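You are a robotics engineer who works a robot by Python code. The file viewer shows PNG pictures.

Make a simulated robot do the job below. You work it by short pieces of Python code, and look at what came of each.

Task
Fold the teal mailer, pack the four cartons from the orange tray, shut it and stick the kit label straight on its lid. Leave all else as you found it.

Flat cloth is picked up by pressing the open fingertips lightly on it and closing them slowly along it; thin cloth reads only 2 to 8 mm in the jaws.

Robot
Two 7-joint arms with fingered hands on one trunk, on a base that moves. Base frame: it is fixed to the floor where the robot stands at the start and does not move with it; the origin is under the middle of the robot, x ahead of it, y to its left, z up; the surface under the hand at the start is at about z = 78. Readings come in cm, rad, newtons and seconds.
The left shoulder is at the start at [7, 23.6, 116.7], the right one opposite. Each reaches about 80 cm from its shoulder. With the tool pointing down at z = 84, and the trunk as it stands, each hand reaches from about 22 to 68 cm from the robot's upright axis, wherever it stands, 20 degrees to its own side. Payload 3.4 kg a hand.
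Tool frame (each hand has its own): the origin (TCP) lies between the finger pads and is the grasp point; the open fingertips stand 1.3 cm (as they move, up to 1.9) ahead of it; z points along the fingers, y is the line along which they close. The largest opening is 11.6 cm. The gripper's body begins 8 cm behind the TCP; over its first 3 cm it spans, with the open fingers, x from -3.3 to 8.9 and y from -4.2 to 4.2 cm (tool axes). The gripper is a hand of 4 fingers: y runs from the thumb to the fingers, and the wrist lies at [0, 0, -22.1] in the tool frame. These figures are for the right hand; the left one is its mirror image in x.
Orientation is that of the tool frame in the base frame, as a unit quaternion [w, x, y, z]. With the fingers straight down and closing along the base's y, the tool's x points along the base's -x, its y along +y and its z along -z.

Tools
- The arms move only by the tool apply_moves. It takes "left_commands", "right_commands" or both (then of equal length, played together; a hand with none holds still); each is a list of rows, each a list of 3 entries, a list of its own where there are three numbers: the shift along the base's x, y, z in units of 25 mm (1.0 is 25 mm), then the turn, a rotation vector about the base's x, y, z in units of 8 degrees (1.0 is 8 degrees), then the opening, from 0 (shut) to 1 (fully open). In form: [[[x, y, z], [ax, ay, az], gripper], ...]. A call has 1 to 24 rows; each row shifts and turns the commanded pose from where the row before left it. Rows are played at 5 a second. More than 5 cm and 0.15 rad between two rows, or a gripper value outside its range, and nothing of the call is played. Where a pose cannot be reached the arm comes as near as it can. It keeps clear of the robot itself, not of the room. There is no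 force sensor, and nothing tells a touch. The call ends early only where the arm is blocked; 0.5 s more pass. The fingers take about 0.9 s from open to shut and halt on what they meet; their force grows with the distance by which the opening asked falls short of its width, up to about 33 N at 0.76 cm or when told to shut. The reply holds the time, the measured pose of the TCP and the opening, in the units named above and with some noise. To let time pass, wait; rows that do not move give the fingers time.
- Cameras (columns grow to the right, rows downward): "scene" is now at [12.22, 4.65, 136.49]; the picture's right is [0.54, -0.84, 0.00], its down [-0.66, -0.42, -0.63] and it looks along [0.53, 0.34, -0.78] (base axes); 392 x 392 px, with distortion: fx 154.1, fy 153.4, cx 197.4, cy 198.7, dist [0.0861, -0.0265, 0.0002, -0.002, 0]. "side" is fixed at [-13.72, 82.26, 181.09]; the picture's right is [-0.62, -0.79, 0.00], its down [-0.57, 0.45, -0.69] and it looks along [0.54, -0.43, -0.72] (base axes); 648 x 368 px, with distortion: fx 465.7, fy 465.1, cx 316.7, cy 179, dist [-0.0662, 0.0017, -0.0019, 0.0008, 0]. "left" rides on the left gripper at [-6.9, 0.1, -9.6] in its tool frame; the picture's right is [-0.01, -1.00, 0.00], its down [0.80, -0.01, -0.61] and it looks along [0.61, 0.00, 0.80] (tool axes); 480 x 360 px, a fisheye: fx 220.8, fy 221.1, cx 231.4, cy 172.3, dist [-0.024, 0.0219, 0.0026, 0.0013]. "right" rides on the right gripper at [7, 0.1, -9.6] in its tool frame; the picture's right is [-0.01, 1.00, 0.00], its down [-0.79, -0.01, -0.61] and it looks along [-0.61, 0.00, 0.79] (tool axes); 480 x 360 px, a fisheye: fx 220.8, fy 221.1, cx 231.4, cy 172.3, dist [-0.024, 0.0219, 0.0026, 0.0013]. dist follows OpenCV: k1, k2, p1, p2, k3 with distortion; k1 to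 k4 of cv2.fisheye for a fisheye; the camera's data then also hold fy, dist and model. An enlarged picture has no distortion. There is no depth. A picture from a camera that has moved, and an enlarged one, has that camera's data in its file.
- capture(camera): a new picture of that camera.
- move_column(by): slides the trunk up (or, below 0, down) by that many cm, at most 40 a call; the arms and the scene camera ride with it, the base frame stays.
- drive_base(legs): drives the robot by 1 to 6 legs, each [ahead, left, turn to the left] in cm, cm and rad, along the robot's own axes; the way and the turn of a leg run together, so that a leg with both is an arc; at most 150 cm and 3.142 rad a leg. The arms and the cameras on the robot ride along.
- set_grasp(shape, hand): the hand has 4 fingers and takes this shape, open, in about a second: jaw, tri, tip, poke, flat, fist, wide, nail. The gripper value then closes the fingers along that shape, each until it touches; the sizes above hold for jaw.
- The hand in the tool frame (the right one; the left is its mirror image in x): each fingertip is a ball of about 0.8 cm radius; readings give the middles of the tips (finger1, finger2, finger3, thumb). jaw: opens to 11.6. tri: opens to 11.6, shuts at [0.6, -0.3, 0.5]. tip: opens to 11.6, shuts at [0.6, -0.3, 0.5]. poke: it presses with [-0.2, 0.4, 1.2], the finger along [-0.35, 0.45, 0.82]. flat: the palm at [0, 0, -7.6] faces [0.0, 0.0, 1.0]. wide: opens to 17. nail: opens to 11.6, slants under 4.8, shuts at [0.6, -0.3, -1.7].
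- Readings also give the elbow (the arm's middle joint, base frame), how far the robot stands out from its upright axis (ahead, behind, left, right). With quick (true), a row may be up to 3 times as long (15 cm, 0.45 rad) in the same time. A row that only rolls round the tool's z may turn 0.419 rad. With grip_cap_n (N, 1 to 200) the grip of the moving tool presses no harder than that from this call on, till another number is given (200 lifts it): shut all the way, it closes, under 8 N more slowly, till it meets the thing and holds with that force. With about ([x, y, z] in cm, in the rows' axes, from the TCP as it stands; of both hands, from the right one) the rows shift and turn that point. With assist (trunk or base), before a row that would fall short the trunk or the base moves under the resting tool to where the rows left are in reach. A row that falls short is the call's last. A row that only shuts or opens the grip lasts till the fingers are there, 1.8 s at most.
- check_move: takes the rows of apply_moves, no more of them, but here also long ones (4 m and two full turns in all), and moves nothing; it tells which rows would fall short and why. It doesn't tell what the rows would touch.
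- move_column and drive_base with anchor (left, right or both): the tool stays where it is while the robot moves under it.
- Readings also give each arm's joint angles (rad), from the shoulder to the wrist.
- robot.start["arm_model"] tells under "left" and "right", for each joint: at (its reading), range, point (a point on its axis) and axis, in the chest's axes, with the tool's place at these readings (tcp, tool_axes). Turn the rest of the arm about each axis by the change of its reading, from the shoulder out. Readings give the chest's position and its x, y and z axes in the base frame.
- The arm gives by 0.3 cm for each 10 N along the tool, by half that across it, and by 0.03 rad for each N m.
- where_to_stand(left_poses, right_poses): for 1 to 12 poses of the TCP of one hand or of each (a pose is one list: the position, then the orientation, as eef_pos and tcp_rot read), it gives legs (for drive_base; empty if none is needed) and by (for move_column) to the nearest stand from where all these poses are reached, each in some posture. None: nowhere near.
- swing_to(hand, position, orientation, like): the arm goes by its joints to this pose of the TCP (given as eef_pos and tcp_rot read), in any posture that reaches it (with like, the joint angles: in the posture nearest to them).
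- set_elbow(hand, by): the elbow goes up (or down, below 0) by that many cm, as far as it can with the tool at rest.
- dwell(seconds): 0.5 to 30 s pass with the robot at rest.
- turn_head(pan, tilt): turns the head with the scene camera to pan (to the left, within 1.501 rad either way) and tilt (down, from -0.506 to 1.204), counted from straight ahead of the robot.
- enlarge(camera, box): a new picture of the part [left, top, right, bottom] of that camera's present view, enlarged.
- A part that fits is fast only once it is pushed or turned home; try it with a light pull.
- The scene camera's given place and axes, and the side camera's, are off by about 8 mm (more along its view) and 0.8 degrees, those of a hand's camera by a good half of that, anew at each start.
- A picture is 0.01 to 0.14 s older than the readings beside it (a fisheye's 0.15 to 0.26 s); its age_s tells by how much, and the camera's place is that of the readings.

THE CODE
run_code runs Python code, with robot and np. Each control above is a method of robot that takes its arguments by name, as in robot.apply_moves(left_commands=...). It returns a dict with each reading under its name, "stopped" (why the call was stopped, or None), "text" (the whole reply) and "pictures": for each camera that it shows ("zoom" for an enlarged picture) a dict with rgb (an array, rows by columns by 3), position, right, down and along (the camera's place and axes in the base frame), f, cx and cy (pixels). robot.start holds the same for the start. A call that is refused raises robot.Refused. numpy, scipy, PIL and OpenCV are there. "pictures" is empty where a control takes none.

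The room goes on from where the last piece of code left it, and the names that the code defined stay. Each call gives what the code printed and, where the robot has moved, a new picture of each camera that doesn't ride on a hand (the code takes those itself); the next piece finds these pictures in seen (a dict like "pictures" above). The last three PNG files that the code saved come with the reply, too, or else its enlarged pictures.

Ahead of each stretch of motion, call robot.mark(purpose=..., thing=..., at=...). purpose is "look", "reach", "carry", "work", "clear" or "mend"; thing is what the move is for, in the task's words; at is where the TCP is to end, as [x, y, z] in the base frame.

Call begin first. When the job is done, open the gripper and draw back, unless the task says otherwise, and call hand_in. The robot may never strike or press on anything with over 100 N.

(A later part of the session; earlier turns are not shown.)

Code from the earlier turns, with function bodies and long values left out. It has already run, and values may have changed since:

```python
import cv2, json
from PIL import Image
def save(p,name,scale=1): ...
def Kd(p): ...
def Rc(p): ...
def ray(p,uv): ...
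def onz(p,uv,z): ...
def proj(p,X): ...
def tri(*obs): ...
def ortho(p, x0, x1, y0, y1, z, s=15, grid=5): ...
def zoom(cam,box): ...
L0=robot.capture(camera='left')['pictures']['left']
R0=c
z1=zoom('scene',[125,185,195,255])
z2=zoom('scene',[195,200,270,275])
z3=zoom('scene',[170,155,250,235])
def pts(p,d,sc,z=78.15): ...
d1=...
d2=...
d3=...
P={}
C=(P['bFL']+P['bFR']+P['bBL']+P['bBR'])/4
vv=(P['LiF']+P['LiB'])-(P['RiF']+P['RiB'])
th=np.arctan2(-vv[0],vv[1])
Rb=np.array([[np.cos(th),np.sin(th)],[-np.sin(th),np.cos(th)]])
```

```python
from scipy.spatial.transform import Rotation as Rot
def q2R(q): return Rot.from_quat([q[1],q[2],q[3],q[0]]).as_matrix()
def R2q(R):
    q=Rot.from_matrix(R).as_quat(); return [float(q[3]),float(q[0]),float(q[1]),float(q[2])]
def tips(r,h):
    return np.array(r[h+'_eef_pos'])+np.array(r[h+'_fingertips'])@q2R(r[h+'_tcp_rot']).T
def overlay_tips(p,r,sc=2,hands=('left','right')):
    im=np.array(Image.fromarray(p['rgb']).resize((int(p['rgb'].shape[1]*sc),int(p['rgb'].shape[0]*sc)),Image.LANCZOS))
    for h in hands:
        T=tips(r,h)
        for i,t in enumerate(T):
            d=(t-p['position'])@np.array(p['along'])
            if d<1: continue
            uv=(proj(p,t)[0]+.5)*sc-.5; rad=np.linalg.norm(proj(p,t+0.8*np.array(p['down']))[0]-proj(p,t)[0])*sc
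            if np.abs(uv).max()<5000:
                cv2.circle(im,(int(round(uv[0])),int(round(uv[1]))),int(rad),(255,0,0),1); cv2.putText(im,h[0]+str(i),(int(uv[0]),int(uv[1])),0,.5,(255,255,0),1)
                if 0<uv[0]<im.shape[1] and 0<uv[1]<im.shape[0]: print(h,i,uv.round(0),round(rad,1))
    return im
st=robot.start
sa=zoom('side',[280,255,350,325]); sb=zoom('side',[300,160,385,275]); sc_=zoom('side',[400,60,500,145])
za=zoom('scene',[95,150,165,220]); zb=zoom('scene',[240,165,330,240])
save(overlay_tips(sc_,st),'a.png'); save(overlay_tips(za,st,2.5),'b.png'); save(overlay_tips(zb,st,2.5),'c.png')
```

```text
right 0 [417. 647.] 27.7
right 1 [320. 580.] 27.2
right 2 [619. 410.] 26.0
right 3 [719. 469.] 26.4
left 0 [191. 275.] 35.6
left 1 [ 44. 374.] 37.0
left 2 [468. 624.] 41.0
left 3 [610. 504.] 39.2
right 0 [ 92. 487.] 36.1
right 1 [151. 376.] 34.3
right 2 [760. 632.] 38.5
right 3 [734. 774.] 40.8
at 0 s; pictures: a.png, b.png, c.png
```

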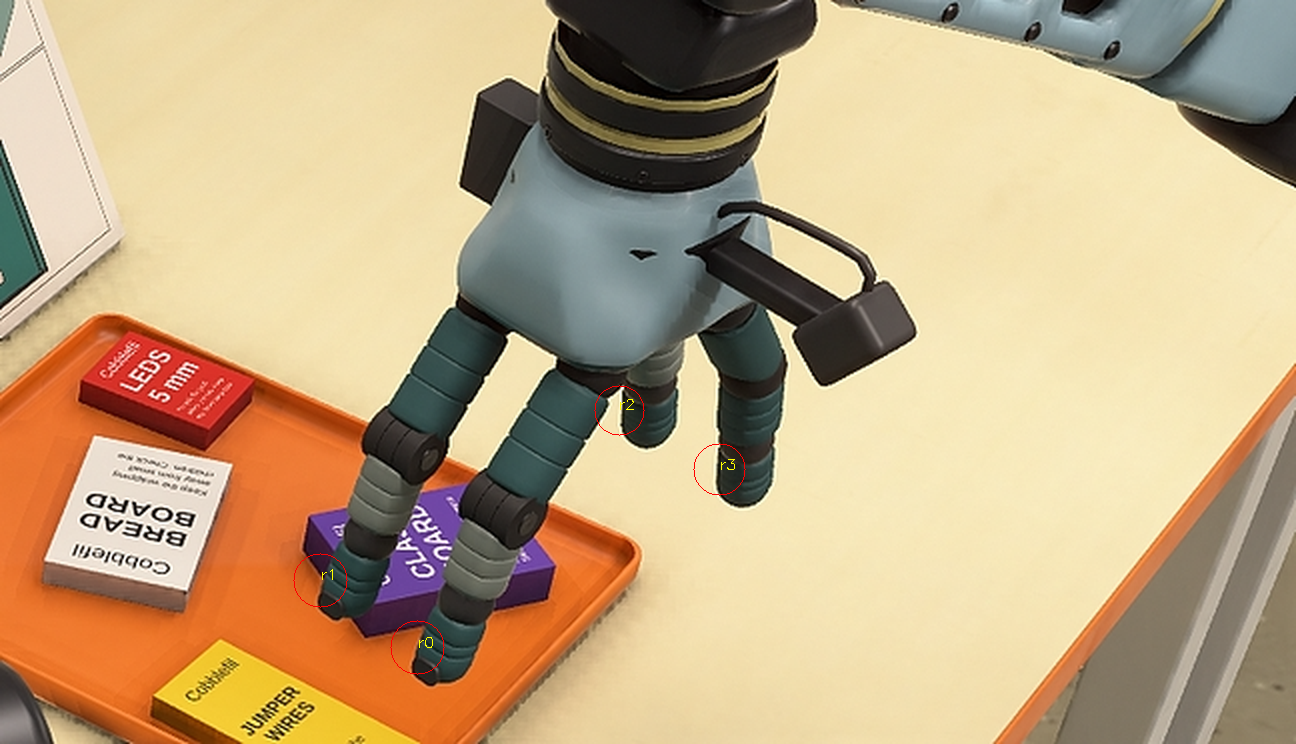

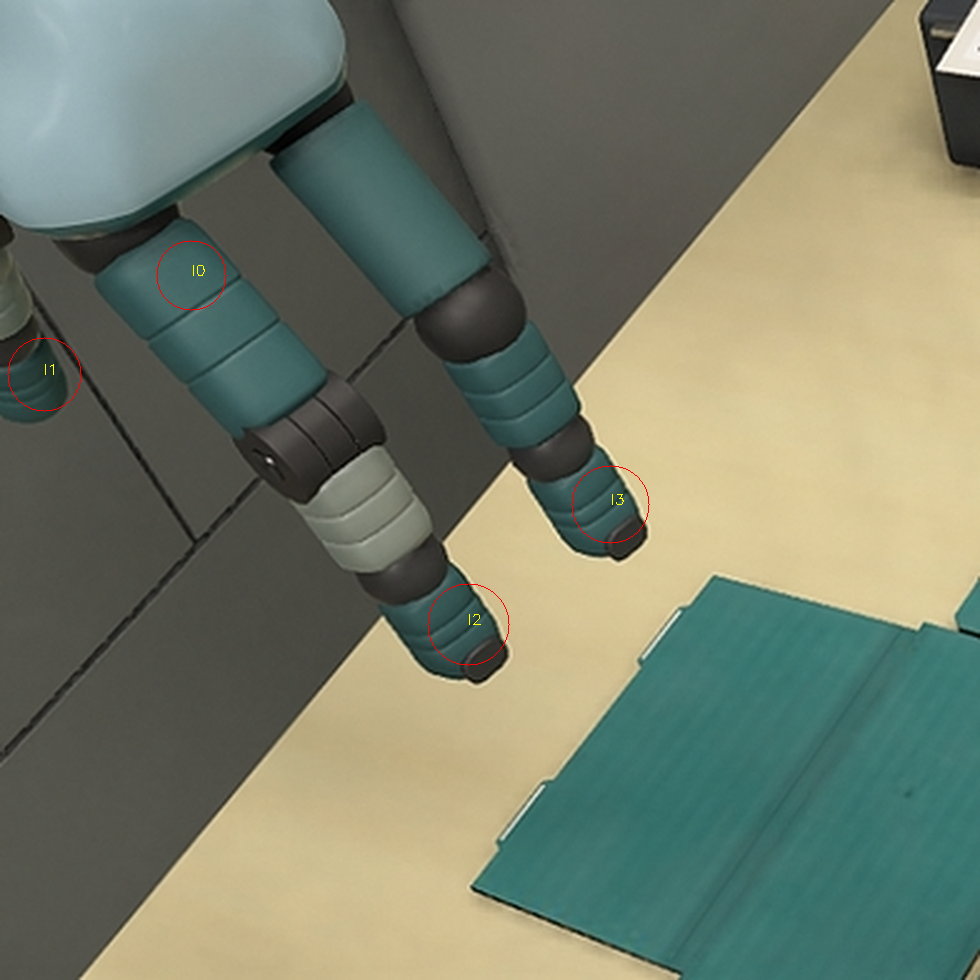

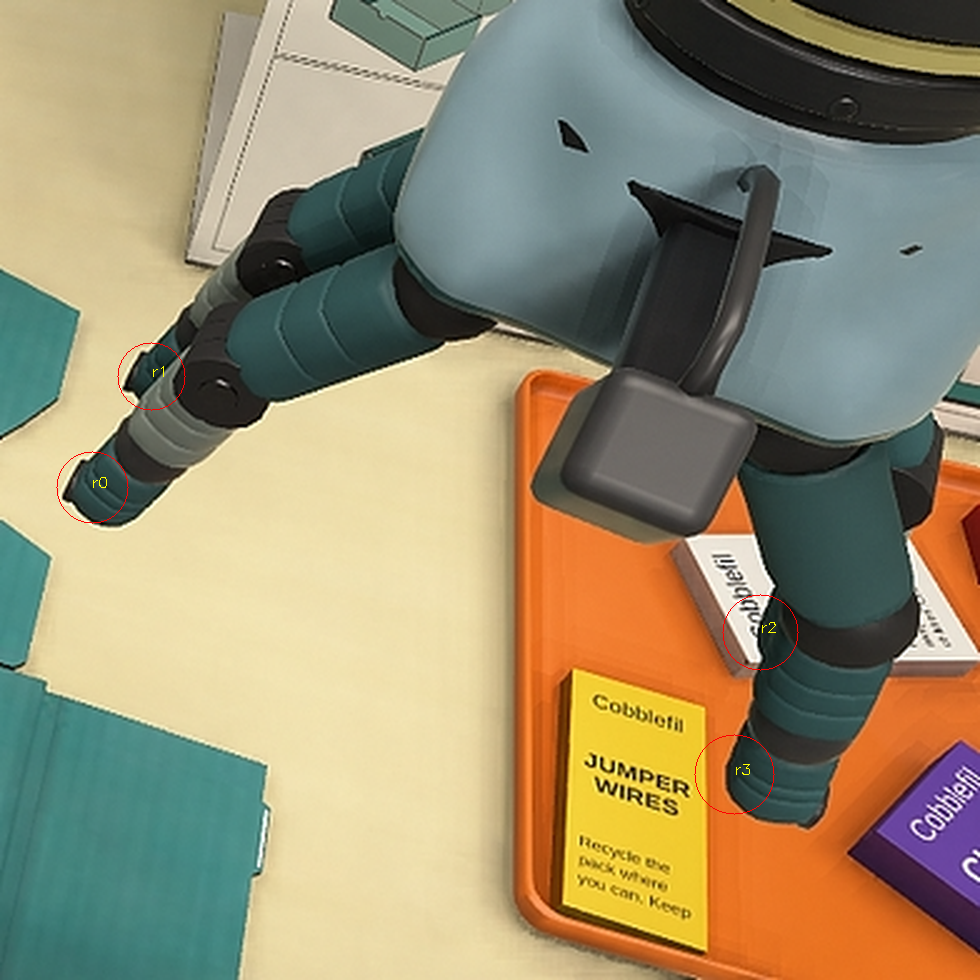

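```python
from scipy.optimize import least_squares
CAL={k:np.zeros(6) for k in ['scene','side','left','right']}
def fix(p,cam,cal=None):
    c=CAL[cam] if cal is None else cal
    R=Rc(p); u,_,vt=np.linalg.svd(R); R=u@vt
    q=dict(p); q['position']=np.array(p['position'])+c[:3]@R
    R2=Rot.from_rotvec(c[3:]).as_matrix().T@R
    q['right'],q['down'],q['along']=R2; return q
def px(v,sc): return (np.array(v,float)+.5)/sc-.5
OBS=[] # (cam,pic,name,uv,sigma px)
def add(cam,p,d,sc,sig):
    for k,v in d.items(): OBS.append((cam,p,k,px(v,sc),sig))
add('scene',z1,d1,2.5,.8);add('scene',z2,d2,2.5,.8);add('scene',z3,d3,2.5,.8)
add('side',sa,dict(LiB=(174,326),LiF=(618,682),LoB=(383,95),LoF=(868,459),bFL=(1080,236),eFLa=(1087,579),eFLb=(1196,537),eFLc=(911,449),sLF0=(1012,177),sLF1=(921,95)),2,1)
add('side',sb,dict(wLa=(15,397),wLb=(97,456),lidFL=(76,274),lidBL=(314,440),eBLa=(220,581),eBLb=(238,524),eBLc=(311,648),bBL=(436,547),RiB=(987,50),RiF=(1239,188),RoF=(1159,299),bFR=(1064,402),eFRa=(1261,368),eFRb=(1257,423),fwTR=(1212,492)),2,1)
add('right',R0,dict(RiF=(423,126),RiB=(456,268),bFR=(606,89),bBR=(620,251),eFRa=(516,32),bFL=(824,91),wRa=(573,401),wRb=(571,366)),2,1)
add('left',L0,dict(LiF=(336,125),LoF=(433,109),bFL=(532,96),bFR=(779,89),eFLa=(458,176),eFRa=(828,148)),2,1)
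KN={}
for h in ['left','right']:
    nom=np.array([[1.9,6.6,.5],[-1.9,6.6,.5],[-1.9,-6.6,.5],[1.9,-6.6,.5]])*([-1,1,1] if h=='left' else 1)
    for i,t in enumerate(np.array(st[h+'_eef_pos'])+nom@q2R(st[h+'_tcp_rot']).T): KN[h[0]+str(i)]=t
add('side',sc_,dict(r0=(447,657),r1=(350,592),r2=(648,420),r3=(744,480)),2,1.5)
add('side',sb,dict(l0=(513,567),l1=(588,644)),2,1.5)
add('scene',za,dict(l1=(30,385),l2=(455,638),l3=(596,517)),2.5,1.5)
add('scene',zb,dict(r0=(108,490),r3=(772,780)),2.5,1.5)
add('right',R0,dict(r3=(232,272),r0=(700,272),r2=(265,372),r1=(668,372)),2,2)
add('left',L0,dict(l0=(208,266),l1=(243,365),l3=(682,268),l2=(647,368)),2,2)
names=list(P.keys()); cams=list(CAL)
def res(x,show=False):
    cal={c:x[6*i:6*i+6] for i,c in enumerate(cams)}; z=x[24]; Q={n:np.r_[x[25+2*i:27+2*i],z] for i,n in enumerate(names)}; Q.update(KN)
    out=[]; cache={}
    for cam,p,k,uv,s in OBS:
        if id(p) not in cache: cache[id(p)]=fix(p,cam,cal[cam])
        e=(proj(cache[id(p)],Q[k])[0]-uv)/s; out+=list(e)
        if show and np.abs(e).max()>1.2: print(cam,k,e.round(1))
    for c in cams:
        f=1 if c in('scene','side') else .55
        out+=list(cal[c][:3]/(np.array([.45,.45,.8])*f))+list(cal[c][3:]/(np.radians(.5)*f))
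    return np.array(out)
x0=np.r_[np.zeros(24),78.15,np.concatenate([P[n][:2] for n in names])]
s=least_squares(res,x0,loss='soft_l1',x_scale='jac'); res(s.x,True)
for i,c in enumerate(cams): CAL[c]=s.x[6*i:6*i+6]; print(c,CAL[c][:3].round(2),np.degrees(CAL[c][3:]).round(2))
cov=np.linalg.inv(s.jac.T@s.jac); print('z',s.x[24],np.sqrt(cov[24,24]))
P={n:np.r_[s.x[25+2*i:27+2*i],s.x[24]] for i,n in enumerate(names)}
C=(P['bFL']+P['bFR']+P['bBL']+P['bBR'])/4
vv=(P['LiF']+P['LiB'])-(P['RiF']+P['RiB']); th=np.arctan2(-vv[0],vv[1]);print(C,np.degrees(th))
Rb=np.array([[np.cos(th),np.sin(th)],[-np.sin(th),np.cos(th)]])
print({k:tuple(np.round(Rb@(v-C)[:2],2).tolist()) for k,v in P.items()})
```

```text
scene bFL [0.3 1.6]
side bFL [-1.3  0. ]
side eBLb [0.1 2.1]
side RoF [ 0.6 -2. ]
right bFR [ 1.4 -0.5]
right eFRa [-1.8 -0. ]
right bFL [ 0.2 -1.2]
right wRb [0.  1.5]
scene [ 0.4  -0.12  0.93] [ 0.03 -0.58  0.43]
side [-0.13  0.27  0.01] [ 0.27 -0.31 -0.11]
left [0.54 0.09 0.29] [-0.09  0.3  -0.03]
right [-0.17  0.03 -0.02] [-0.1   0.02 -0.43]
z 78.03210092909931 0.1259133678851326
[41.25521258 25.23770732 78.03210093] 11.48885612410531
{'LiF': (-7.1, 27.99), 'LiB': (7.06, 28.02), 'LoF': (-7.82, 19.89), 'LoB': (7.74, 19.92), 'bFL': (-7.9, 11.88), 'bBL': (7.89, 11.86), 'fwTL': (-15.41, 11.8), 'eFLa': (-13.61, 19.0), 'eFLb': (-14.92, 16.52), 'eFLc': (-8.44, 19.03), 'sLF0': (-5.65, 11.61), 'sLF1': (-2.46, 11.23), 'sLB0': (2.48, 11.64), 'sLB1': (5.68, 11.35), 'eBLa': (13.52, 19.02), 'eBLb': (14.84, 16.57), 'eBLc': (8.35, 18.97), 'bwTL': (15.3, 11.81), 'RiF': (-7.06, -28.0), 'RiB': (7.02, -28.01), 'RoF': (-7.79, -19.94), 'RoB': (7.78, -19.89), 'bFR': (-7.86, -11.87), 'bBR': (7.87, -11.86), 'fwTR': (-15.37, -11.87), 'eFRa': (-13.53, -19.11), 'eFRb': (-14.9, -16.49), 'eFRc': (-8.43, -19.0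), 'sRF0': (-5.67, -11.26), 'sRF1': (-2.42, -11.67), 'sRB0': (2.44, -11.26), 'sRB1': (5.7, -11.68), 'eBRa': (13.56, -19.02), 'eBRb': (14.86, -16.51), 'bwTR': (15.42, -11.79), 'RsF': (-7.46, -20.75), 'tRF': (-5.46, -28.43), 'tRB': (5.33, -28.39), 'lidFL': (30.39, 11.06), 'lidFR': (30.33, -11.05), 'wLa': (27.24, 17.83), 'wLb': (22.07, 17.78), 'wRa': (27.25, -17.74), 'wRb': (21.87, -17.76), 'lidBL': (15.63, 11.05), 'lidBR': (15.58, -11.06), 'tkL0': (30.49, 10.37), 'tkR0': (30.44, -10.63), 'tkL1': (37.07, 9.67), 'tkR1': (37.63, -8.92), 'tkL2': (35.73, 10.51), 'tkR2': (35.93, -10.4), 'wL0': (29.59, 11.01), 'wR0': (29.49, -11.06)}
at 0 s; pictures: none, as the robot has not moved
```

```python
AM=st['arm_model']
def rotm(a,t):
    a=np.asarray(a,float);a=a/np.linalg.norm(a);K=np.array([[0,-a[2],a[1]],[a[2],0,-a[0]],[-a[1],a[0],0]]);return np.eye(3)+np.sin(t)*K+(1-np.cos(t))*K@K
def rx(d):return rotm([1,0,0],np.radians(d))
def ry(d):return rotm([0,1,0],np.radians(d))
def rz(d):return rotm([0,0,1],np.radians(d))
def fk(h,q,full=False):
    m=AM[h];R=np.eye(3);t=np.zeros(3);Ps=[];As=[]
    for i in range(7):
        p=np.array(m['point'][i]);a=np.array(m['axis'][i]);Ps.append(R@p+t);As.append(R@a)
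        Ri=rotm(a,q[i]-m['at'][i]);t=t+R@(p-Ri@p);R=R@Ri
    T=R@np.array(m['tcp'])+t;Rt=R@np.array(m['tool_axes']).T
    return (T,Rt,np.array(Ps),np.array(As)) if full else (T,Rt)
def ik(h,p,R,q0,it=80,marg=0.03):
    lim=np.array(AM[h]['range']);lo=lim[:,0]+marg;hi=lim[:,1]-marg;q=np.clip(np.array(q0,float),lo,hi)
    for k in range(it):
        T,Rt,Ps,As=fk(h,q,True);e=np.r_[(p-T)/20,Rot.from_matrix(R@Rt.T).as_rotvec()]
        if np.linalg.norm(e)<1e-3 and k>6:break
        J=np.r_[np.cross(As,T-Ps).T/20,As.T]
        s_=(q-(lo+hi)/2)/((hi-lo)/2); w=1/(1+30*np.clip(np.abs(s_)-.75,0,1)**2*16)
        Jp=(J*w).T@np.linalg.inv((J*w)@J.T+2e-3*np.eye(6))
        dq=Jp@e+((np.eye(7)-Jp@J)@(-0.15*s_**5) if k<it-20 else 0)
        dq*=min(1,.3/np.abs(dq).max());q=np.clip(q+dq,lo,hi)
    T,Rt=fk(h,q);return q,np.linalg.norm(p-T),np.degrees(Rot.from_matrix(R@Rt.T).magnitude())
# table edge
Sf=fix(z1,'scene');Sg=fix(z2,'scene')
e1=onz(Sf,[px((0,622),2.5),px((200,686),2.5)],77.9);e2=onz(Sg,[px((475,855),2.5),px((900,975),2.5)],77.9)
e3=onz(fix(sa,'side'),[px((1115,573),2),px((985,743),2)],77.9)
for e in list(e1)+list(e2)+list(e3): print(e.round(2),(Rb@(e-C)[:2]).round(2))
def Rfrom(z,y=None,x=None):
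    z=np.array(z,float);z/=np.linalg.norm(z)
    if y is not None:
        y=np.array(y,float);y=y-z*(y@z);y/=np.linalg.norm(y);x=np.cross(y,z)
    else:
        x=np.array(x,float);x=x-z*(x@z);x/=np.linalg.norm(x);y=np.cross(z,x)
    return np.c_[x,y,z]
DOWN=Rfrom([0,0,-1],y=[0,1,0])
# left fork on the back-left ear, box frame (z=0 table)
def forkB(th,beta=15,gam=0,r=4.5,d=3.8,tilt=0):
    z=np.array([-np.sin(np.radians(beta)),-np.cos(np.radians(beta)),0]);R=Rfrom(z,x=[-1,0,0])
    R=rx(gam)@R; p=np.array([r,0,0])+rx(gam)@np.array([0,d,0])+[0,11.9,0]
    W=ry(-th);p=W@p+[7.8,0,.1];R=W@R;W=ry(-tilt);return W@p,W@R
def forkF(th,beta=15,gam=0,r=4.5,d=3.8):
    z=np.array([np.sin(np.radians(beta)),-np.cos(np.radians(beta)),0]);R=Rfrom(z,x=[1,0,0])
    R=rx(gam)@R; p=np.array([-r,0,0])+rx(gam)@np.array([0,d,0])+[0,11.9,0]
    W=ry(th);return W@p+[-7.8,0,.1],W@R
def test(h,poses,off,q0,pr=True):
    q=np.array(q0);out=[]
    for p,R in poses:
        q,ep,er=ik(h,np.array(p)+off,R,q);out.append((ep,er))
        if pr:print(np.round(p,1),q.round(2),round(ep,2),round(er,1),'elbow',(fk(h,q,True)[2][3]-off).round(0))
    return out
qL=st['left_joint angles'];qR=st['right_joint angles']
for D,V,H in [(38,0,38.7),(38,0,30),(34,-5,33)]:
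    print('--',D,V,H);off=np.array([D,V,-H])
    poses=[(np.array([0,25,20.]),DOWN),(np.array([8,25,12.]),rx(-45)@DOWN)]
    poses+=[(p-[4,0,0],R) for p,R in [forkB(0,10,12,tilt=20)]]+[forkB(t) for t in (45,90,120)]+[forkF(t) for t in (90,45,0,60,120)]
    test('left',poses,off,qL)
```

```text
[22.13 46.98 77.9 ] [-14.41  25.12]
[23.85 40.39 77.9 ] [-14.04  18.32]
[32.72  3.96 77.9 ] [-12.6  -19.16]
[35.91 -6.64 77.9 ] [-11.58 -30.18]
[23.88 40.49 77.9 ] [-13.99  18.4 ]
[22.53 45.58 77.9 ] [-14.3   23.66]
-- 38 0 38.7
[ 0. 25. 20.] [-0.6   2.11  0.61  2.2   1.9  -1.27  2.46] 0.02 0.0 elbow [-21.  46.  50.]
[ 8. 25. 12.] [-1.11  2.05  0.59  1.61  2.75 -0.96  1.37] 0.0 0.0 elbow [-18.  47.  43.]
[ 7.3 15.6  5. ] [-1.12  2.14  0.83  1.5   2.83 -0.99  0.57] 18.59 43.0 elbow [-15.  45.  44.]
[11.  15.7  3.3] [-1.12  2.25  0.9   1.28  2.83 -1.17  0.1 ] 24.46 48.9 elbow [-13.  43.  45.]
[ 7.8 15.7  4.6] [-1.12  2.09  0.83  1.58  2.83 -0.87 -0.69] 18.93 44.4 elbow [-17.  46.  44.]
[ 5.6 15.7  4. ] [-1.12  1.96  0.8   1.75  2.83 -0.71 -1.32] 18.23 48.8 elbow [-19.  48.  42.]
[-7.8 15.7  4.6] [-1.12  1.82  0.47  1.97  2.83 -0.75 -0.91] 8.45 33.2 elbow [-23.  50.  40.]
[-11.   15.7   3.3] [-0.68  0.81 -0.03  1.92  2.25 -1.05 -1.21] 0.01 0.0 elbow [-41.  43.  22.]
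[-12.3  15.7   0.1] [-0.62  0.44  0.07  1.67  2.14 -1.37 -2.09] 0.0 0.0 elbow [-43.  35.  17.]
[-10.   15.7   4. ] [-0.62  0.76  0.01  1.93  2.12 -1.14 -0.81] 0.0 0.0 elbow [-40.  42.  21.]
[-5.6 15.7  4. ] [-0.1   0.86 -0.35  1.65  2.18 -1.35  0.27] 0.0 0.0 elbow [-30.  43.  20.]
-- 38 0 30
[ 0. 25. 20.] [-0.54  2.08  0.82  2.11  2.05 -1.53  2.43] 0.02 0.0 elbow [-22.  46.  42.]
[ 8. 25. 12.] [-0.92  1.95  0.69  1.68  2.6  -1.13  1.62] 0.01 0.0 elbow [-20.  48.  35.]
[ 7.3 15.6  5. ] [-1.12  2.08  0.86  1.57  2.83 -1.05  0.74] 10.74 32.9 elbow [-17.  46.  35.]
[11.  15.7  3.3] [-1.12  2.22  0.94  1.31  2.83 -1.23  0.25] 17.02 40.9 elbow [-14.  44.  37.]
[ 7.8 15.7  4.6] [-1.12  2.03  0.86  1.64  2.83 -0.94 -0.51] 10.74 33.4 elbow [-18.  47.  35.]
[ 5.6 15.7  4. ] [-1.12  1.9   0.8   1.81  2.83 -0.77 -1.12] 9.15 35.3 elbow [-21.  49.  33.]
[-7.8 15.7  4.6] [-0.54  1.02  0.1   2.11  2.25 -1.14 -0.04] 0.01 0.0 elbow [-36.  47.  17.]
[-11.   15.7   3.3] [-0.75  0.49  0.33  2.21  1.97 -1.33 -0.79] 0.01 0.0 elbow [-45.  37.  11.]
[-12.3  15.7   0.1] [-0.71  0.2   0.34  2.03  1.96 -1.52 -1.75] 0.0 0.0 elbow [-47.  30.   8.]
[-10.   15.7   4. ] [-0.66  0.5   0.32  2.21  1.92 -1.39 -0.44] 0.0 0.0 elbow [-43.  37.  10.]
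[-5.6 15.7  4. ] [-0.22  0.8  -0.03  1.91  2.11 -1.45  0.58] 0.0 0.0 elbow [-33.  43.  11.]
-- 34 -5 33
[ 0. 25. 20.] [-0.35  2.3   0.6   2.3   2.19 -1.24  2.54] 0.0 0.0 elbow [-18.  48.  51.]
[ 8. 25. 12.] [-0.87  1.91  0.59  1.93  2.52 -0.92  1.71] 0.0 0.0 elbow [-18.  54.  38.]
[ 7.3 15.6  5. ] [-1.12  2.08  0.84  1.78  2.83 -0.83  0.67] 12.46 37.0 elbow [-13.  51.  38.]
[11.  15.7  3.3] [-1.12  2.21  0.91  1.53  2.83 -1.02  0.19] 17.68 44.5 elbow [-10.  49.  39.]
[ 7.8 15.7  4.6] [-1.12  2.03  0.84  1.85  2.83 -0.71 -0.58] 13.0 38.1 elbow [-14.  52.  37.]
[ 5.6 15.7  4. ] [-1.12  1.89  0.8   2.02  2.83 -0.54 -1.22] 12.86 41.9 elbow [-17.  54.  36.]
[-7.8 15.7  4.6] [-0.58  1.11 -0.13  2.21  2.25 -0.88 -0.17] 0.01 0.0 elbow [-32.  53.  21.]
[-11.   15.7   3.3] [-0.8   0.09  0.28  2.27  1.65 -1.52 -0.86] 0.01 0.0 elbow [-45.  32.  12.]
[-12.3  15.7   0.1] [-0.8   0.    0.28  2.03  1.78 -1.57 -1.88] 0.01 0.0 elbow [-45.  29.  12.]
[-10.   15.7   4. ] [-0.74  0.19  0.25  2.28  1.65 -1.51 -0.52] 0.01 0.0 elbow [-43.  34.  11.]
[-5.6 15.7  4. ] [-0.36  0.5   0.02  2.03  1.82 -1.52  0.61] 0.0 0.0 elbow [-33.  42.  10.]
at 0 s; pictures: none, as the robot has not moved
```

```python
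def edgepts(p,z=77.9):
    im=ortho(p,10,55,-45,62,z,s=20,grid=0).astype(int)
    m=(im[...,0]>120)&(im[...,0]-im[...,1]>55)&(im[...,2]<80)
    out=[]
    for cidx in range(0,im.shape[1],10):
        y=62-(cidx+.5)/20; xe=27.8-(y-22)*0.245
        r0=int((55-xe-2.5)*20);r1=int((55-xe+1.5)*20)
        if r0<0: continue
        col=m[r0:r1,cidx]
        if col.sum()>5:
            k=np.argmax(col)
            if k>5 and im[r0+k-6,cidx,0]>150 and im[r0+k-6,cidx,1]>140: out.append((55-(r0+k)/20,y))
    return np.array(out)
for p in [fix(zoom('scene',[95,195,215,300]),'scene'),fix(zoom('scene',[230,220,370,330]),'scene'),fix(zoom('side',[300,250,420,368]),'side'),fix(zoom('side',[410,120,520,240]),'side')]:
    E=edgepts(p)
    if len(E)>3:
        cf=np.polyfit(E[:,1],E[:,0],1);print(len(E),E[[0,-1]].round(2).tolist(),cf,np.degrees(np.arctan(-cf[0])),np.std(E[:,0]-np.polyval(cf,E[:,1])))
qLn=np.array([0.7,0.7,-0.5,1.6,1.5,-1.5,0.])
for D,V,H in [(38,0,38.7),(38,0,30),(34,-5,33),(42,0,30)]:
    print('--',D,V,H);off=np.array([D,V,-H])
    poses=[(np.array([0,25,20.]),rz(180)@DOWN),(np.array([8,25,12.]),rx(-45)@DOWN)]
    poses=[(p-[4,0,0],R) for p,R in [forkB(0,10,12,tilt=20)]]+[forkB(t) for t in (45,90,120)]+[forkF(t) for t in (90,45,0,60,120)]
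    test('left',poses,off,[.7,.7,-.5,1.6,1.5,-1.5,2])
```

```text
36 [[19.3, 58.48], [23.65, 40.98]] [-0.24658945 33.73110468] 13.85218080167213 0.019160456034666908
65 [[33.5, 0.98], [42.2, -34.53]] [-0.2458348  33.72007713] 13.811414105204651 0.019981958075897813
35 [[19.5, 57.98], [23.7, 40.98]] [-0.24627451 33.78728852] 13.835169337593292 0.015654329216202714
92 [[33.1, 2.98], [44.75, -44.53]] [-0.24600474 33.81998646] 13.820595535697823 0.016711218991372453
-- 38 0 38.7
[ 7.3 15.6  5. ] [ 0.36  0.58 -0.38  1.18  1.98 -1.55  1.09] 0.0 0.0 elbow [-20.  38.  18.]
[11.  15.7  3.3] [ 0.81  0.42 -0.86  0.45  2.25 -1.72  0.29] 0.01 0.0 elbow [-11.  33.  22.]
[ 7.8 15.7  4.6] [ 0.36  0.7  -0.53  1.25  2.15 -1.35 -0.18] 0.0 0.0 elbow [-21.  40.  19.]
[ 5.6 15.7  4. ] [ 0.09  0.69 -0.32  1.44  2.1  -1.24 -0.69] 0.0 0.0 elbow [-26.  40.  17.]
[-7.8 15.7  4.6] [-0.39  0.9  -0.16  1.85  2.17 -1.18 -0.23] 0.0 0.0 elbow [-35.  45.  22.]
[-11.   15.7   3.3] [-0.68  0.62  0.08  1.92  2.06 -1.2  -1.1 ] 0.0 0.0 elbow [-43.  40.  20.]
[-12.3  15.7   0.1] [-0.61  0.34  0.14  1.67  2.05 -1.44 -2.04] 0.0 0.0 elbow [-44.  33.  16.]
[-10.   15.7   4. ] [-0.62  0.64  0.08  1.93  2.01 -1.24 -0.75] 0.0 0.0 elbow [-41.  40.  19.]
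[-5.6 15.7  4. ] [-0.13  0.79 -0.27  1.65  2.11 -1.4   0.31] 0.0 0.0 elbow [-31.  42.  19.]
-- 38 0 30
[ 7.3 15.6  5. ] [ 0.35  0.67 -0.3   1.46  2.04 -1.53  1.34] 0.0 0.0 elbow [-21.  40.  10.]
[11.  15.7  3.3] [ 0.67  0.61 -0.61  1.01  2.2  -1.64  0.66] 0.0 0.0 elbow [-15.  38.  13.]
[ 7.8 15.7  4.6] [ 0.3   0.74 -0.33  1.52  2.09 -1.38  0.09] 0.0 0.0 elbow [-22.  41.  11.]
[ 5.6 15.7  4. ] [ 0.04  0.71 -0.13  1.71  2.03 -1.27 -0.4 ] 0.0 0.0 elbow [-28.  41.   9.]
[-7.8 15.7  4.6] [-0.51  0.87  0.14  2.11  2.13 -1.25  0.04] 0.0 0.0 elbow [-37.  45.  14.]
[-11.   15.7   3.3] [-0.73  0.43  0.34  2.21  1.93 -1.38 -0.77] 0.01 0.0 elbow [-45.  36.  10.]
[-12.3  15.7   0.1] [-0.71  0.19  0.35  2.03  1.95 -1.53 -1.75] 0.0 0.0 elbow [-46.  30.   8.]
[-10.   15.7   4. ] [-0.65  0.49  0.33  2.21  1.92 -1.4  -0.44] 0.0 0.0 elbow [-43.  37.  10.]
[-5.6 15.7  4. ] [-0.22  0.79 -0.02  1.91  2.1  -1.46  0.58] 0.0 0.0 elbow [-33.  43.  11.]
-- 34 -5 33
[ 7.3 15.6  5. ] [ 0.19  0.63 -0.31  1.64  1.96 -1.4   1.35] 0.0 0.0 elbow [-20.  44.  11.]
[11.  15.7  3.3] [ 0.42  0.51 -0.42  1.25  2.01 -1.56  0.73] 0.0 0.0 elbow [-15.  41.  12.]
[ 7.8 15.7  4.6] [ 0.1   0.6  -0.23  1.69  1.89 -1.34  0.14] 0.0 0.0 elbow [-22.  43.  11.]
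[ 5.6 15.7  4. ] [-0.13  0.56 -0.11  1.85  1.85 -1.23 -0.39] 0.0 0.0 elbow [-27.  43.  10.]
[-7.8 15.7  4.6] [-0.6   0.71  0.05  2.21  1.91 -1.2   0.04] 0.0 0.0 elbow [-37.  46.  14.]
[-11.   15.7   3.3] [-0.8   0.1   0.28  2.27  1.66 -1.52 -0.86] 0.01 0.0 elbow [-45.  32.  12.]
[-12.3  15.7   0.1] [-0.8   0.    0.28  2.03  1.78 -1.57 -1.88] 0.01 0.0 elbow [-45.  29.  12.]
[-10.   15.7   4. ] [-0.74  0.19  0.25  2.28  1.65 -1.51 -0.52] 0.01 0.0 elbow [-43.  34.  11.]
[-5.6 15.7  4. ] [-0.36  0.5   0.02  2.03  1.82 -1.52  0.61] 0.0 0.0 elbow [-33.  42.  10.]
-- 42 0 30
[ 7.3 15.6  5. ] [ 0.54  0.61 -0.39  1.23  2.03 -1.57  1.29] 0.0 0.0 elbow [-21.  38.  12.]
[11.  15.7  3.3] [ 0.93  0.49 -0.84  0.6   2.28 -1.72  0.52] 0.0 0.0 elbow [-14.  34.  17.]
[ 7.8 15.7  4.6] [ 0.52  0.73 -0.51  1.31  2.15 -1.39  0.03] 0.0 0.0 elbow [-22.  41.  13.]
[ 5.6 15.7  4. ] [ 0.24  0.74 -0.3   1.54  2.1  -1.25 -0.45] 0.0 0.0 elbow [-27.  41.  11.]
[-7.8 15.7  4.6] [-0.28  0.95 -0.05  1.98  2.19 -1.21  0.04] 0.0 0.0 elbow [-37.  46.  14.]
[-11.   15.7   3.3] [-0.61  0.64  0.22  2.12  2.04 -1.22 -0.78] 0.0 0.0 elbow [-45.  40.  11.]
[-12.3  15.7   0.1] [-0.6   0.34  0.25  1.95  2.02 -1.4  -1.73] 0.0 0.0 elbow [-47.  33.   7.]
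[-10.   15.7   4. ] [-0.52  0.69  0.2   2.11  2.02 -1.26 -0.44] 0.0 0.0 elbow [-43.  41.  11.]
[-5.6 15.7  4. ] [ 0.    0.85 -0.21  1.77  2.18 -1.42  0.55] 0.0 0.0 elbow [-32.  44.  12.]
at 0 s; pictures: 024_zoom.png, 025_zoom.png, 026_zoom.png
```

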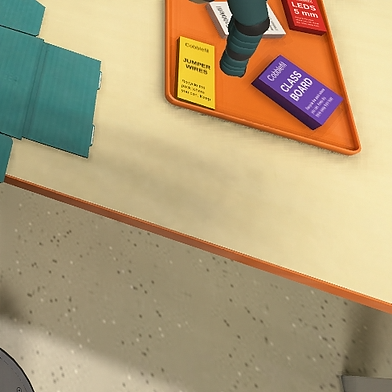

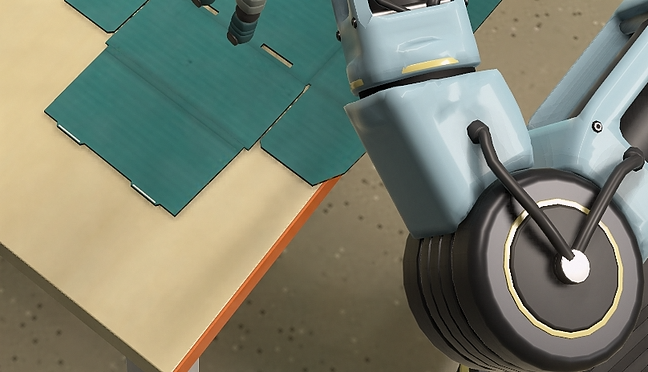

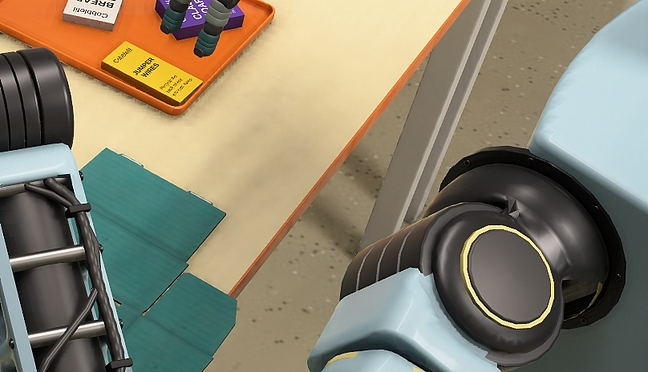

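```python
TH=np.radians(13.83); RT=rotm([0,0,1],TH); O=np.array([28.33,22.06,77.9])
def W(p): return O+RT@np.array(p,float)
def Tf(p): return (np.array(p,float)-O)@RT
last=st; CMD={}
def meas(h,r=None):
    r=r or last; return Tf(r[h+'_eef_pos']),RT.T@q2R(r[h+'_tcp_rot'])
def sync(h,g=None):
    p,R=meas(h); CMD[h]=[p,R,CMD[h][2] if g is None else g]
def report(r=None,hands=('left','right')):
    r=r or last
    if r['stopped']: print('STOPPED',r['stopped'])
    for h in hands:
        p,R=meas(h,r); e=p-CMD[h][0]; er=np.degrees(Rot.from_matrix(R@CMD[h][1].T).as_rotvec())
        print(h,'p',p.round(2),'err',e.round(2),'rot err',er.round(1),'w',r[h+'_gripper_width'],'q',r[h+'_joint angles'])
        print('   tips',Tf(tips(r,h)).round(2).tolist())
    print('t',r['t'],'chest',Tf(r['chest position']).round(1))
def mark(purpose,thing,p): robot.mark(purpose=purpose,thing=thing,at=[round(float(v),1) for v in W(p)])
def nrows(a,b,step,ang):
    return max(1,int(np.ceil(max(np.linalg.norm(np.array(b[0])-a[0])/step,np.degrees(Rot.from_matrix(b[1]@a[1].T).magnitude())/ang)-1e-6)))
def lerp(a,b,s):
    w=Rot.from_matrix(b[1]@a[1].T).as_rotvec()
    return [np.array(a[0])+(np.array(b[0])-a[0])*s,Rot.from_rotvec(w*s).as_matrix()@a[1],a[2]+(b[2]-a[2])*s]
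def path(h,wps,step=2.5,ang=7.5,start=None):
    a=start or CMD[h]; out=[]
    for w in wps:
        b=[np.array(a[0] if w[0] is None else w[0],float),a[1] if len(w)<2 or w[1] is None else w[1],a[2] if len(w)<3 or w[2] is None else w[2]]
        n=max(nrows(a,b,step,ang),w[3] if len(w)>3 else 1)
        out+=[lerp(a,b,(i+1)/n) for i in range(n)]; a=b
    return out
def torows(a,ps):
    rows=[]
    for b in ps:
        rows.append([[float(v) for v in RT@(np.array(b[0])-a[0])/2.5],[float(v) for v in RT@np.degrees(Rot.from_matrix(b[1]@a[1].T).as_rotvec())/8],float(np.clip(b[2],0,1))]); a=b
    return rows
def play(left=None,right=None,**kw):
    global last
    ps={h:list(v) for h,v in (('left',left),('right',right)) if v}
    n=max(len(v) for v in ps.values())
    for v in ps.values(): v+=[v[-1]]*(n-len(v))
    k=int(np.ceil(n/24)); m=int(np.ceil(n/k))
    for i in range(0,n,m):
        args={h+'_commands':torows(CMD[h],v[i:i+m]) for h,v in ps.items()}
        last=robot.apply_moves(**args,**kw)
        for h,v in ps.items(): CMD[h]=list(v[min(i+m,n)-1])
        if last['stopped']:
            print('STOP in chunk',i,last['text'][:600]); return False
    return True
def check(left=None,right=None):
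    ps={h:list(v) for h,v in (('left',left),('right',right)) if v}
    n=max(len(v) for v in ps.values())
    for v in ps.values(): v+=[v[-1]]*(n-len(v))
    idx=np.unique(np.round(np.linspace(0,n-1,min(n,24))).astype(int))
    r=robot.check_move(**{h+'_commands':torows(CMD[h],[v[i] for i in idx]) for h,v in ps.items()}); print(r['text'])
def cap(cam): return fix(robot.capture(camera=cam)['pictures'][cam],cam)
def zm(cam,box): return fix(zoom(cam,box),cam)
def zat(cam,c,half):
    p=cap(cam); X=W(c); uv=proj(p,X)[0]; rad=np.linalg.norm(proj(p,X+half*np.array(p['down']))[0]-proj(p,X-half*np.array(p['down']))[0])/2
    H_,W_=p['rgb'].shape[:2]; rw=rad*(W_/H_)
    return zm(cam,[max(0,uv[0]-rw),max(0,uv[1]-rad),min(W_,uv[0]+rw),min(H_,uv[1]+rad)])
mark('reach','teal mailer',[13.3,-6,28])
last=robot.drive_base(legs=[[-1.3,14.64,0.2414]]); print(last['text'])
last=robot.turn_head(pan=0.0,tilt=1.1)
sync('left',1.);sync('right',1.);report()
```

```text
t: 1.9
left_eef_pos: [13.47, 61.51, 104.64]
left_tcp_rot: [0.0, -0.121, 0.993, -0.001]
left_gripper_width: 11.61
left_shape: jaw
left_fingertips: [[-1.86, 6.55, 0.47], [1.92, 6.64, 0.55], [1.96, -6.62, 0.46], [-1.84, -6.61, 0.45]]
left_joint angles: [-1.068, 1.227, 1.545, 2.306, 1.758, -2.012, 2.005]
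left_elbow: [-13.96, 63.56, 113.59]
right_eef_pos: [36.86, 24.6, 105.99]
right_tcp_rot: [-0.001, -0.121, 0.993, -0.002]
right_gripper_width: 11.55
right_shape: jaw
right_fingertips: [[1.91, 6.58, 0.55], [-1.91, 6.61, 0.51], [-1.89, -6.51, 0.48], [1.96, -6.63, 0.47]]
right_joint angles: [1.477, 0.209, -1.117, 1.674, 1.517, -2.012, -0.14]
right_elbow: [36.68, -3.34, 115.55]
trunk travel left (down, up): [-67.4, 26.6]
robot x, y, heading: [-3.61, 14.83, 0.244]
stands out: [45.2, 26.3, 56.7, 32.9]
chest position: [-2.94, 14.72, 116.68]
chest axes: [[0.9709, 0.2396, -0.0016], [-0.2396, 0.9709, -0.0029], [0.0009, 0.0032, 1.0]]
head pan, tilt: [0.569, 0.892]
left p [-4.91 41.58 26.84] err [0. 0. 0.] rot err [0. 0. 0.] w 11.61 q [-1.068, 1.227, 1.545, 2.306, 1.758, -2.012, 2.007]
   tips [[-3.05, 48.13, 26.37], [-6.83, 48.22, 26.29], [-6.88, 34.96, 26.38], [-3.08, 34.97, 26.39]]
right p [ 8.94  0.1  28.08] err [0. 0. 0.] rot err [0. 0. 0.] w 11.55 q [1.477, 0.209, -1.117, 1.674, 1.517, -2.012, -0.141]
   tips [[7.02, 6.67, 27.52], [10.84, 6.71, 27.55], [10.84, -6.41, 27.61], [6.99, -6.54, 27.63]]
t 3.3 chest [-32.1   0.1  38.9]
at 3 s; pictures: scene, side
```

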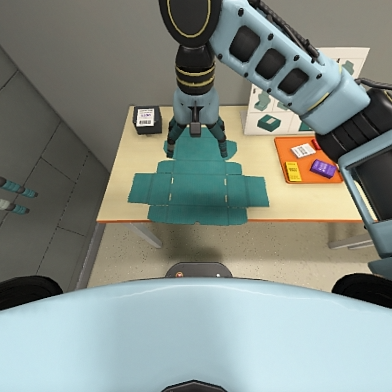

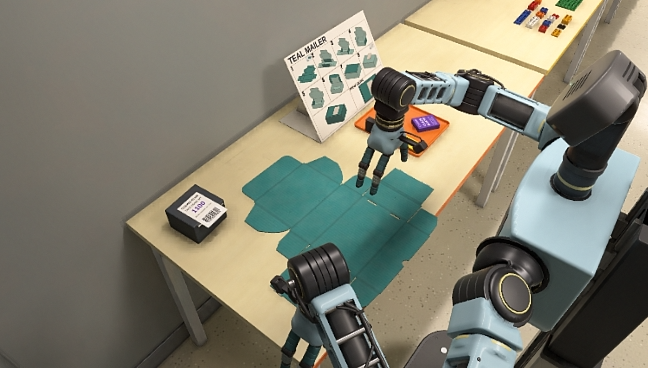

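```python
# hinge model of the blank (flat coordinates u,v), s=+1 left, -1 right
UB,VS,VE,UT,UL,VL,VO,VP=7.8,12.1,11.85,15.42,30.4,11.05,19.9,20.72
PAN={'base':(None,None,None,[(-UB,-VS),(UB,-VS),(UB,VS),(-UB,VS)]),
 'F':('base',(-UB,0),(0,1),[(-UB,-VE),(-UT,-VE),(-UT,VE),(-UB,VE)]),
 'B':('base',(UB,0),(0,-1),[(UB,-VE),(UT,-VE),(UT,VE),(UB,VE)]),
 'lid':('B',(UT,0),(0,-1),[(UT,-VL),(UL,-VL),(UL,VL),(UT,VL)]),
 'tuck':('lid',(UL,0),(0,-1),[(UL,-10.5),(35.8,-10.45),(36.9,-10),(37.35,-9),(37.35,9),(36.9,10),(35.8,10.45),(UL,10.5)])}
for n,s_ in (('L',1),('R',-1)):
    m=lambda L:[(a,b*s_) for a,b in L]
    PAN['eF'+n]=('F',(0,VE*s_),(s_,0),m([(-7.95,VE),(-8.05,18.6),(-8.44,19.03),(-13.57,19.05),(-14.9,16.5),(-15.2,VE)]))
    PAN['eB'+n]=('B',(0,VE*s_),(s_,0),m([(7.95,VE),(8.05,18.6),(8.44,19.03),(13.57,19.05),(14.9,16.5),(15.2,VE)]))
    PAN['o'+n]=('base',(0,VS*s_),(s_,0),m([(-7.8,VS),(-7.8,VO),(7.8,VO),(7.8,VS)]))
    PAN['s'+n]=('o'+n,(0,VO*s_),(s_,0),m([(-7.48,VO),(-7.48,VP),(7.48,VP),(7.48,VO)]))
    PAN['i'+n]=('s'+n,(0,VP*s_),(s_,0),m([(-7.48,VP),(-7.07,28),(-5.6,28),(-5.4,28.42),(-2.7,28.42),(-2.5,28),(2.5,28),(2.7,28.42),(5.4,28.42),(5.6,28),(7.07,28),(7.48,VP)]))
    PAN['w'+n]=('lid',(0,VL*s_),(s_,0),m([(15.6,VL),(15.9,12.5),(17,14.2),(19.2,16.2),(22,17.78),(27.25,17.78),(29.55,VL)]))
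BOX=dict(u=13.32,v=0.,yaw=-2.33,z=.13,tilt=0.)
def frames(S):
    R=rz(S['yaw']);t=np.array([S['u'],S['v'],S.get('z',.13)]); Tl=ry(-S.get('tilt',0)); F={'base':(Tl@R,Tl@t)}
    for n,(par,pt,ax,poly) in PAN.items():
        if par is None: continue
        Rp,tp=F[par];Ri=rotm([*ax,0],np.radians(S.get(n,0)));p=np.array([*pt,0.]);F[n]=(Rp@Ri,tp+Rp@(p-Ri@p))
    return F
def bp(S,n,u,v,w=0):
    R,t=frames(S)[n];return R@np.array([u,v,w],float)+t
def Wn(X): return np.array(X,float)@RT.T+O
def draw(p,S=None,sc=2,tipsr=None,col=(255,255,0)):
    im=np.array(Image.fromarray(p['rgb']).resize((int(p['rgb'].shape[1]*sc),int(p['rgb'].shape[0]*sc)),Image.LANCZOS))
    if S:
        F=frames(S)
        for n,(par,pt,ax,poly) in PAN.items():
            Q=np.c_[np.array(poly),np.zeros(len(poly))]; Q=np.r_[Q,Q[:1]]
            Q=np.concatenate([np.linspace(Q[i],Q[i+1],6) for i in range(len(Q)-1)])
            X=Wn(Q@F[n][0].T+F[n][1])
            ok=((X-p['position'])@p['along'])>1
            uv=(proj(p,X)+.5)*sc-.5
            for i in range(len(uv)-1):
                if ok[i] and ok[i+1] and np.abs(uv[i:i+2]).max()<4000: cv2.line(im,tuple(np.round(uv[i]*4).astype(int).tolist()),tuple(np.round(uv[i+1]*4).astype(int).tolist()),col,1,cv2.LINE_AA,2)
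    if tipsr:
        for h in ('left','right'):
            for t in tips(tipsr,h):
                if (t-p['position'])@p['along']<1: continue
                uv=(proj(p,t)[0]+.5)*sc-.5; rad=np.linalg.norm(proj(p,t+0.8*np.array(p['down']))[0]-proj(p,t)[0])*sc
                if np.abs(uv).max()<4000: cv2.circle(im,(int(round(uv[0])),int(round(uv[1]))),int(rad),(255,0,0),1)
    return im
a=zat('scene',[20,0,0],32); b=zat('side',[20,0,0],25)
save(draw(a,BOX,2.5,last),'a.png');save(draw(b,BOX,2,last),'b.png')
Rh=rz(-2.33)@DOWN; ph=bp(BOX,'base',0,-6)
check(right=path('right',[(ph+[0,0,2],Rh,.38),([0,-6,1.5],DOWN),([0-.6,-6,1.3],ry(-20)@DOWN),([0,-6,1.5],DOWN),([4,-6,1.5],DOWN),([3.5,-6,1.5],ry(-28)@DOWN)],step=5))
```

```text
every row is in reach
right fingertips at the last pose, as now bent (base frame): [[30.0, 23.2, 78.1], [33.2, 24.0, 79.9], [36.4, 11.2, 79.9], [33.1, 10.4, 78.1]]
at 3 s; pictures: scene, side, a.png, b.png
```

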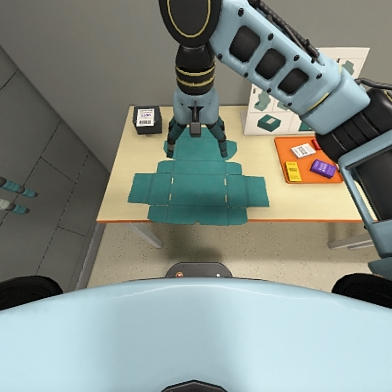

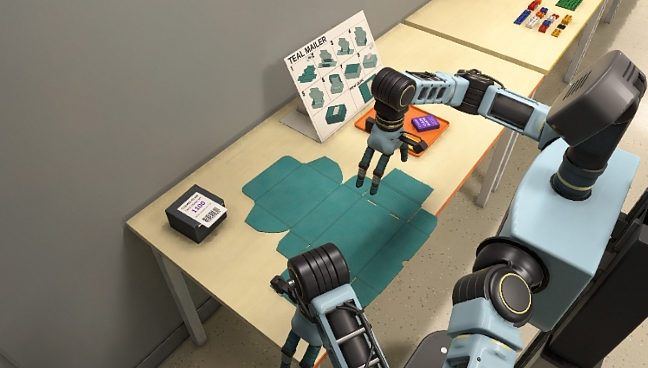

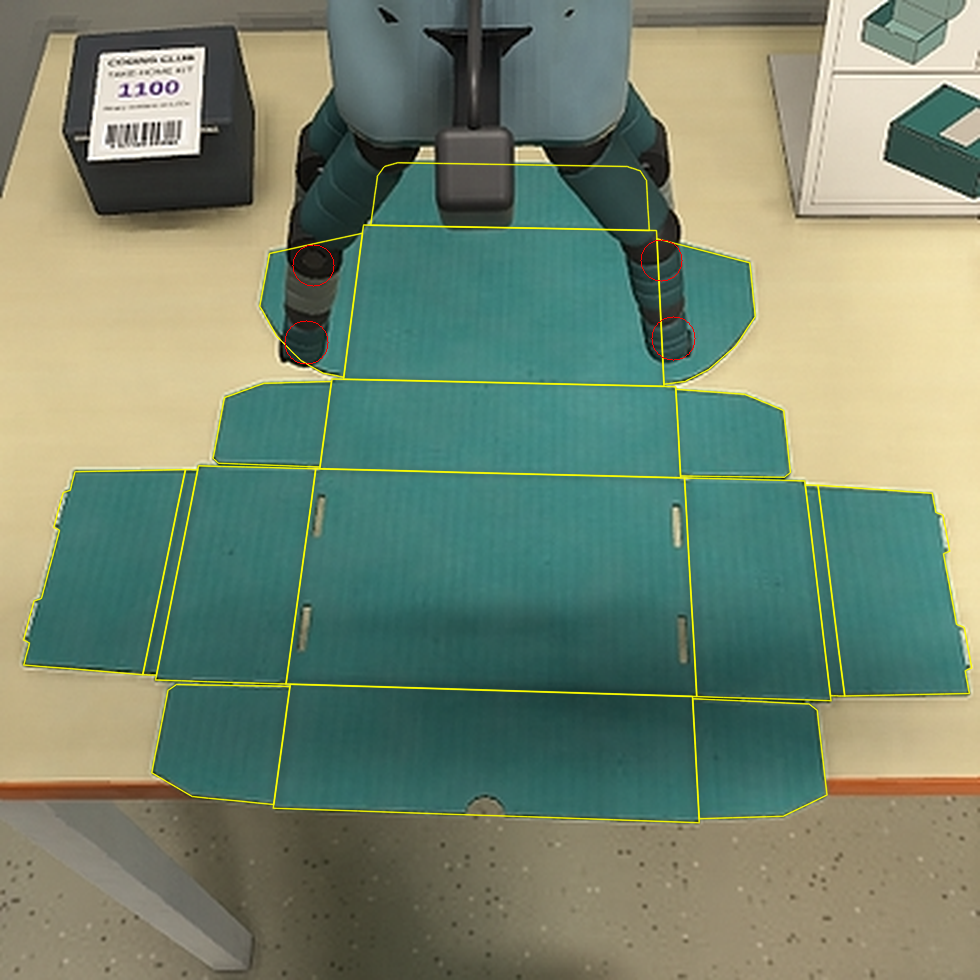

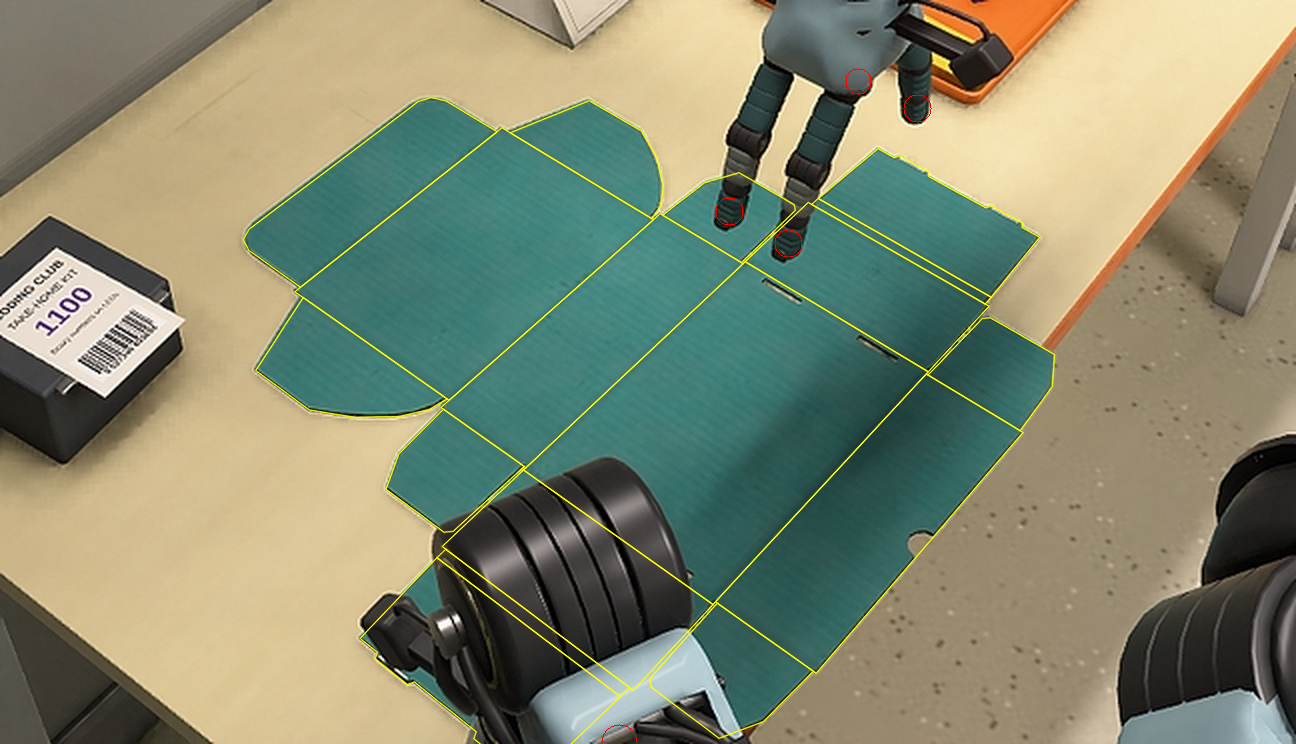

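```python
mark('reach','teal mailer',ph+[0,0,1.6])
play(right=path('right',[(ph+[0,0,8],Rh,.38),(ph+[0,0,2.6],Rh,.38,3)],step=3))
report(hands=['right']);print(last['right_fingertips'])
a=zat('scene',[13,-6,5],12); b=zat('side',[13,-6,5],10)
save(draw(a,None,2.5,last),'a.png');save(draw(b,None,2,last),'b.png')
```

```text
right p [12.9  -5.84  2.9 ] err [-0.18  0.15  0.17] rot err [ 0.1  0.1 -0.1] w 4.35 q [1.203, 0.445, -1.555, 1.611, 1.23, -1.44, -0.344]
   tips [[11.15, -2.73, 2.43], [14.88, -2.94, 2.4], [14.7, -8.87, 2.5], [10.85, -8.78, 2.35]]
t 6.4 chest [-32.1   0.1  39. ]
[[1.88, 3.03, 0.48], [-1.86, 2.98, 0.5], [-1.93, -2.95, 0.39], [1.92, -3.02, 0.55]]
at 6 s; pictures: scene, side, a.png, b.png
```

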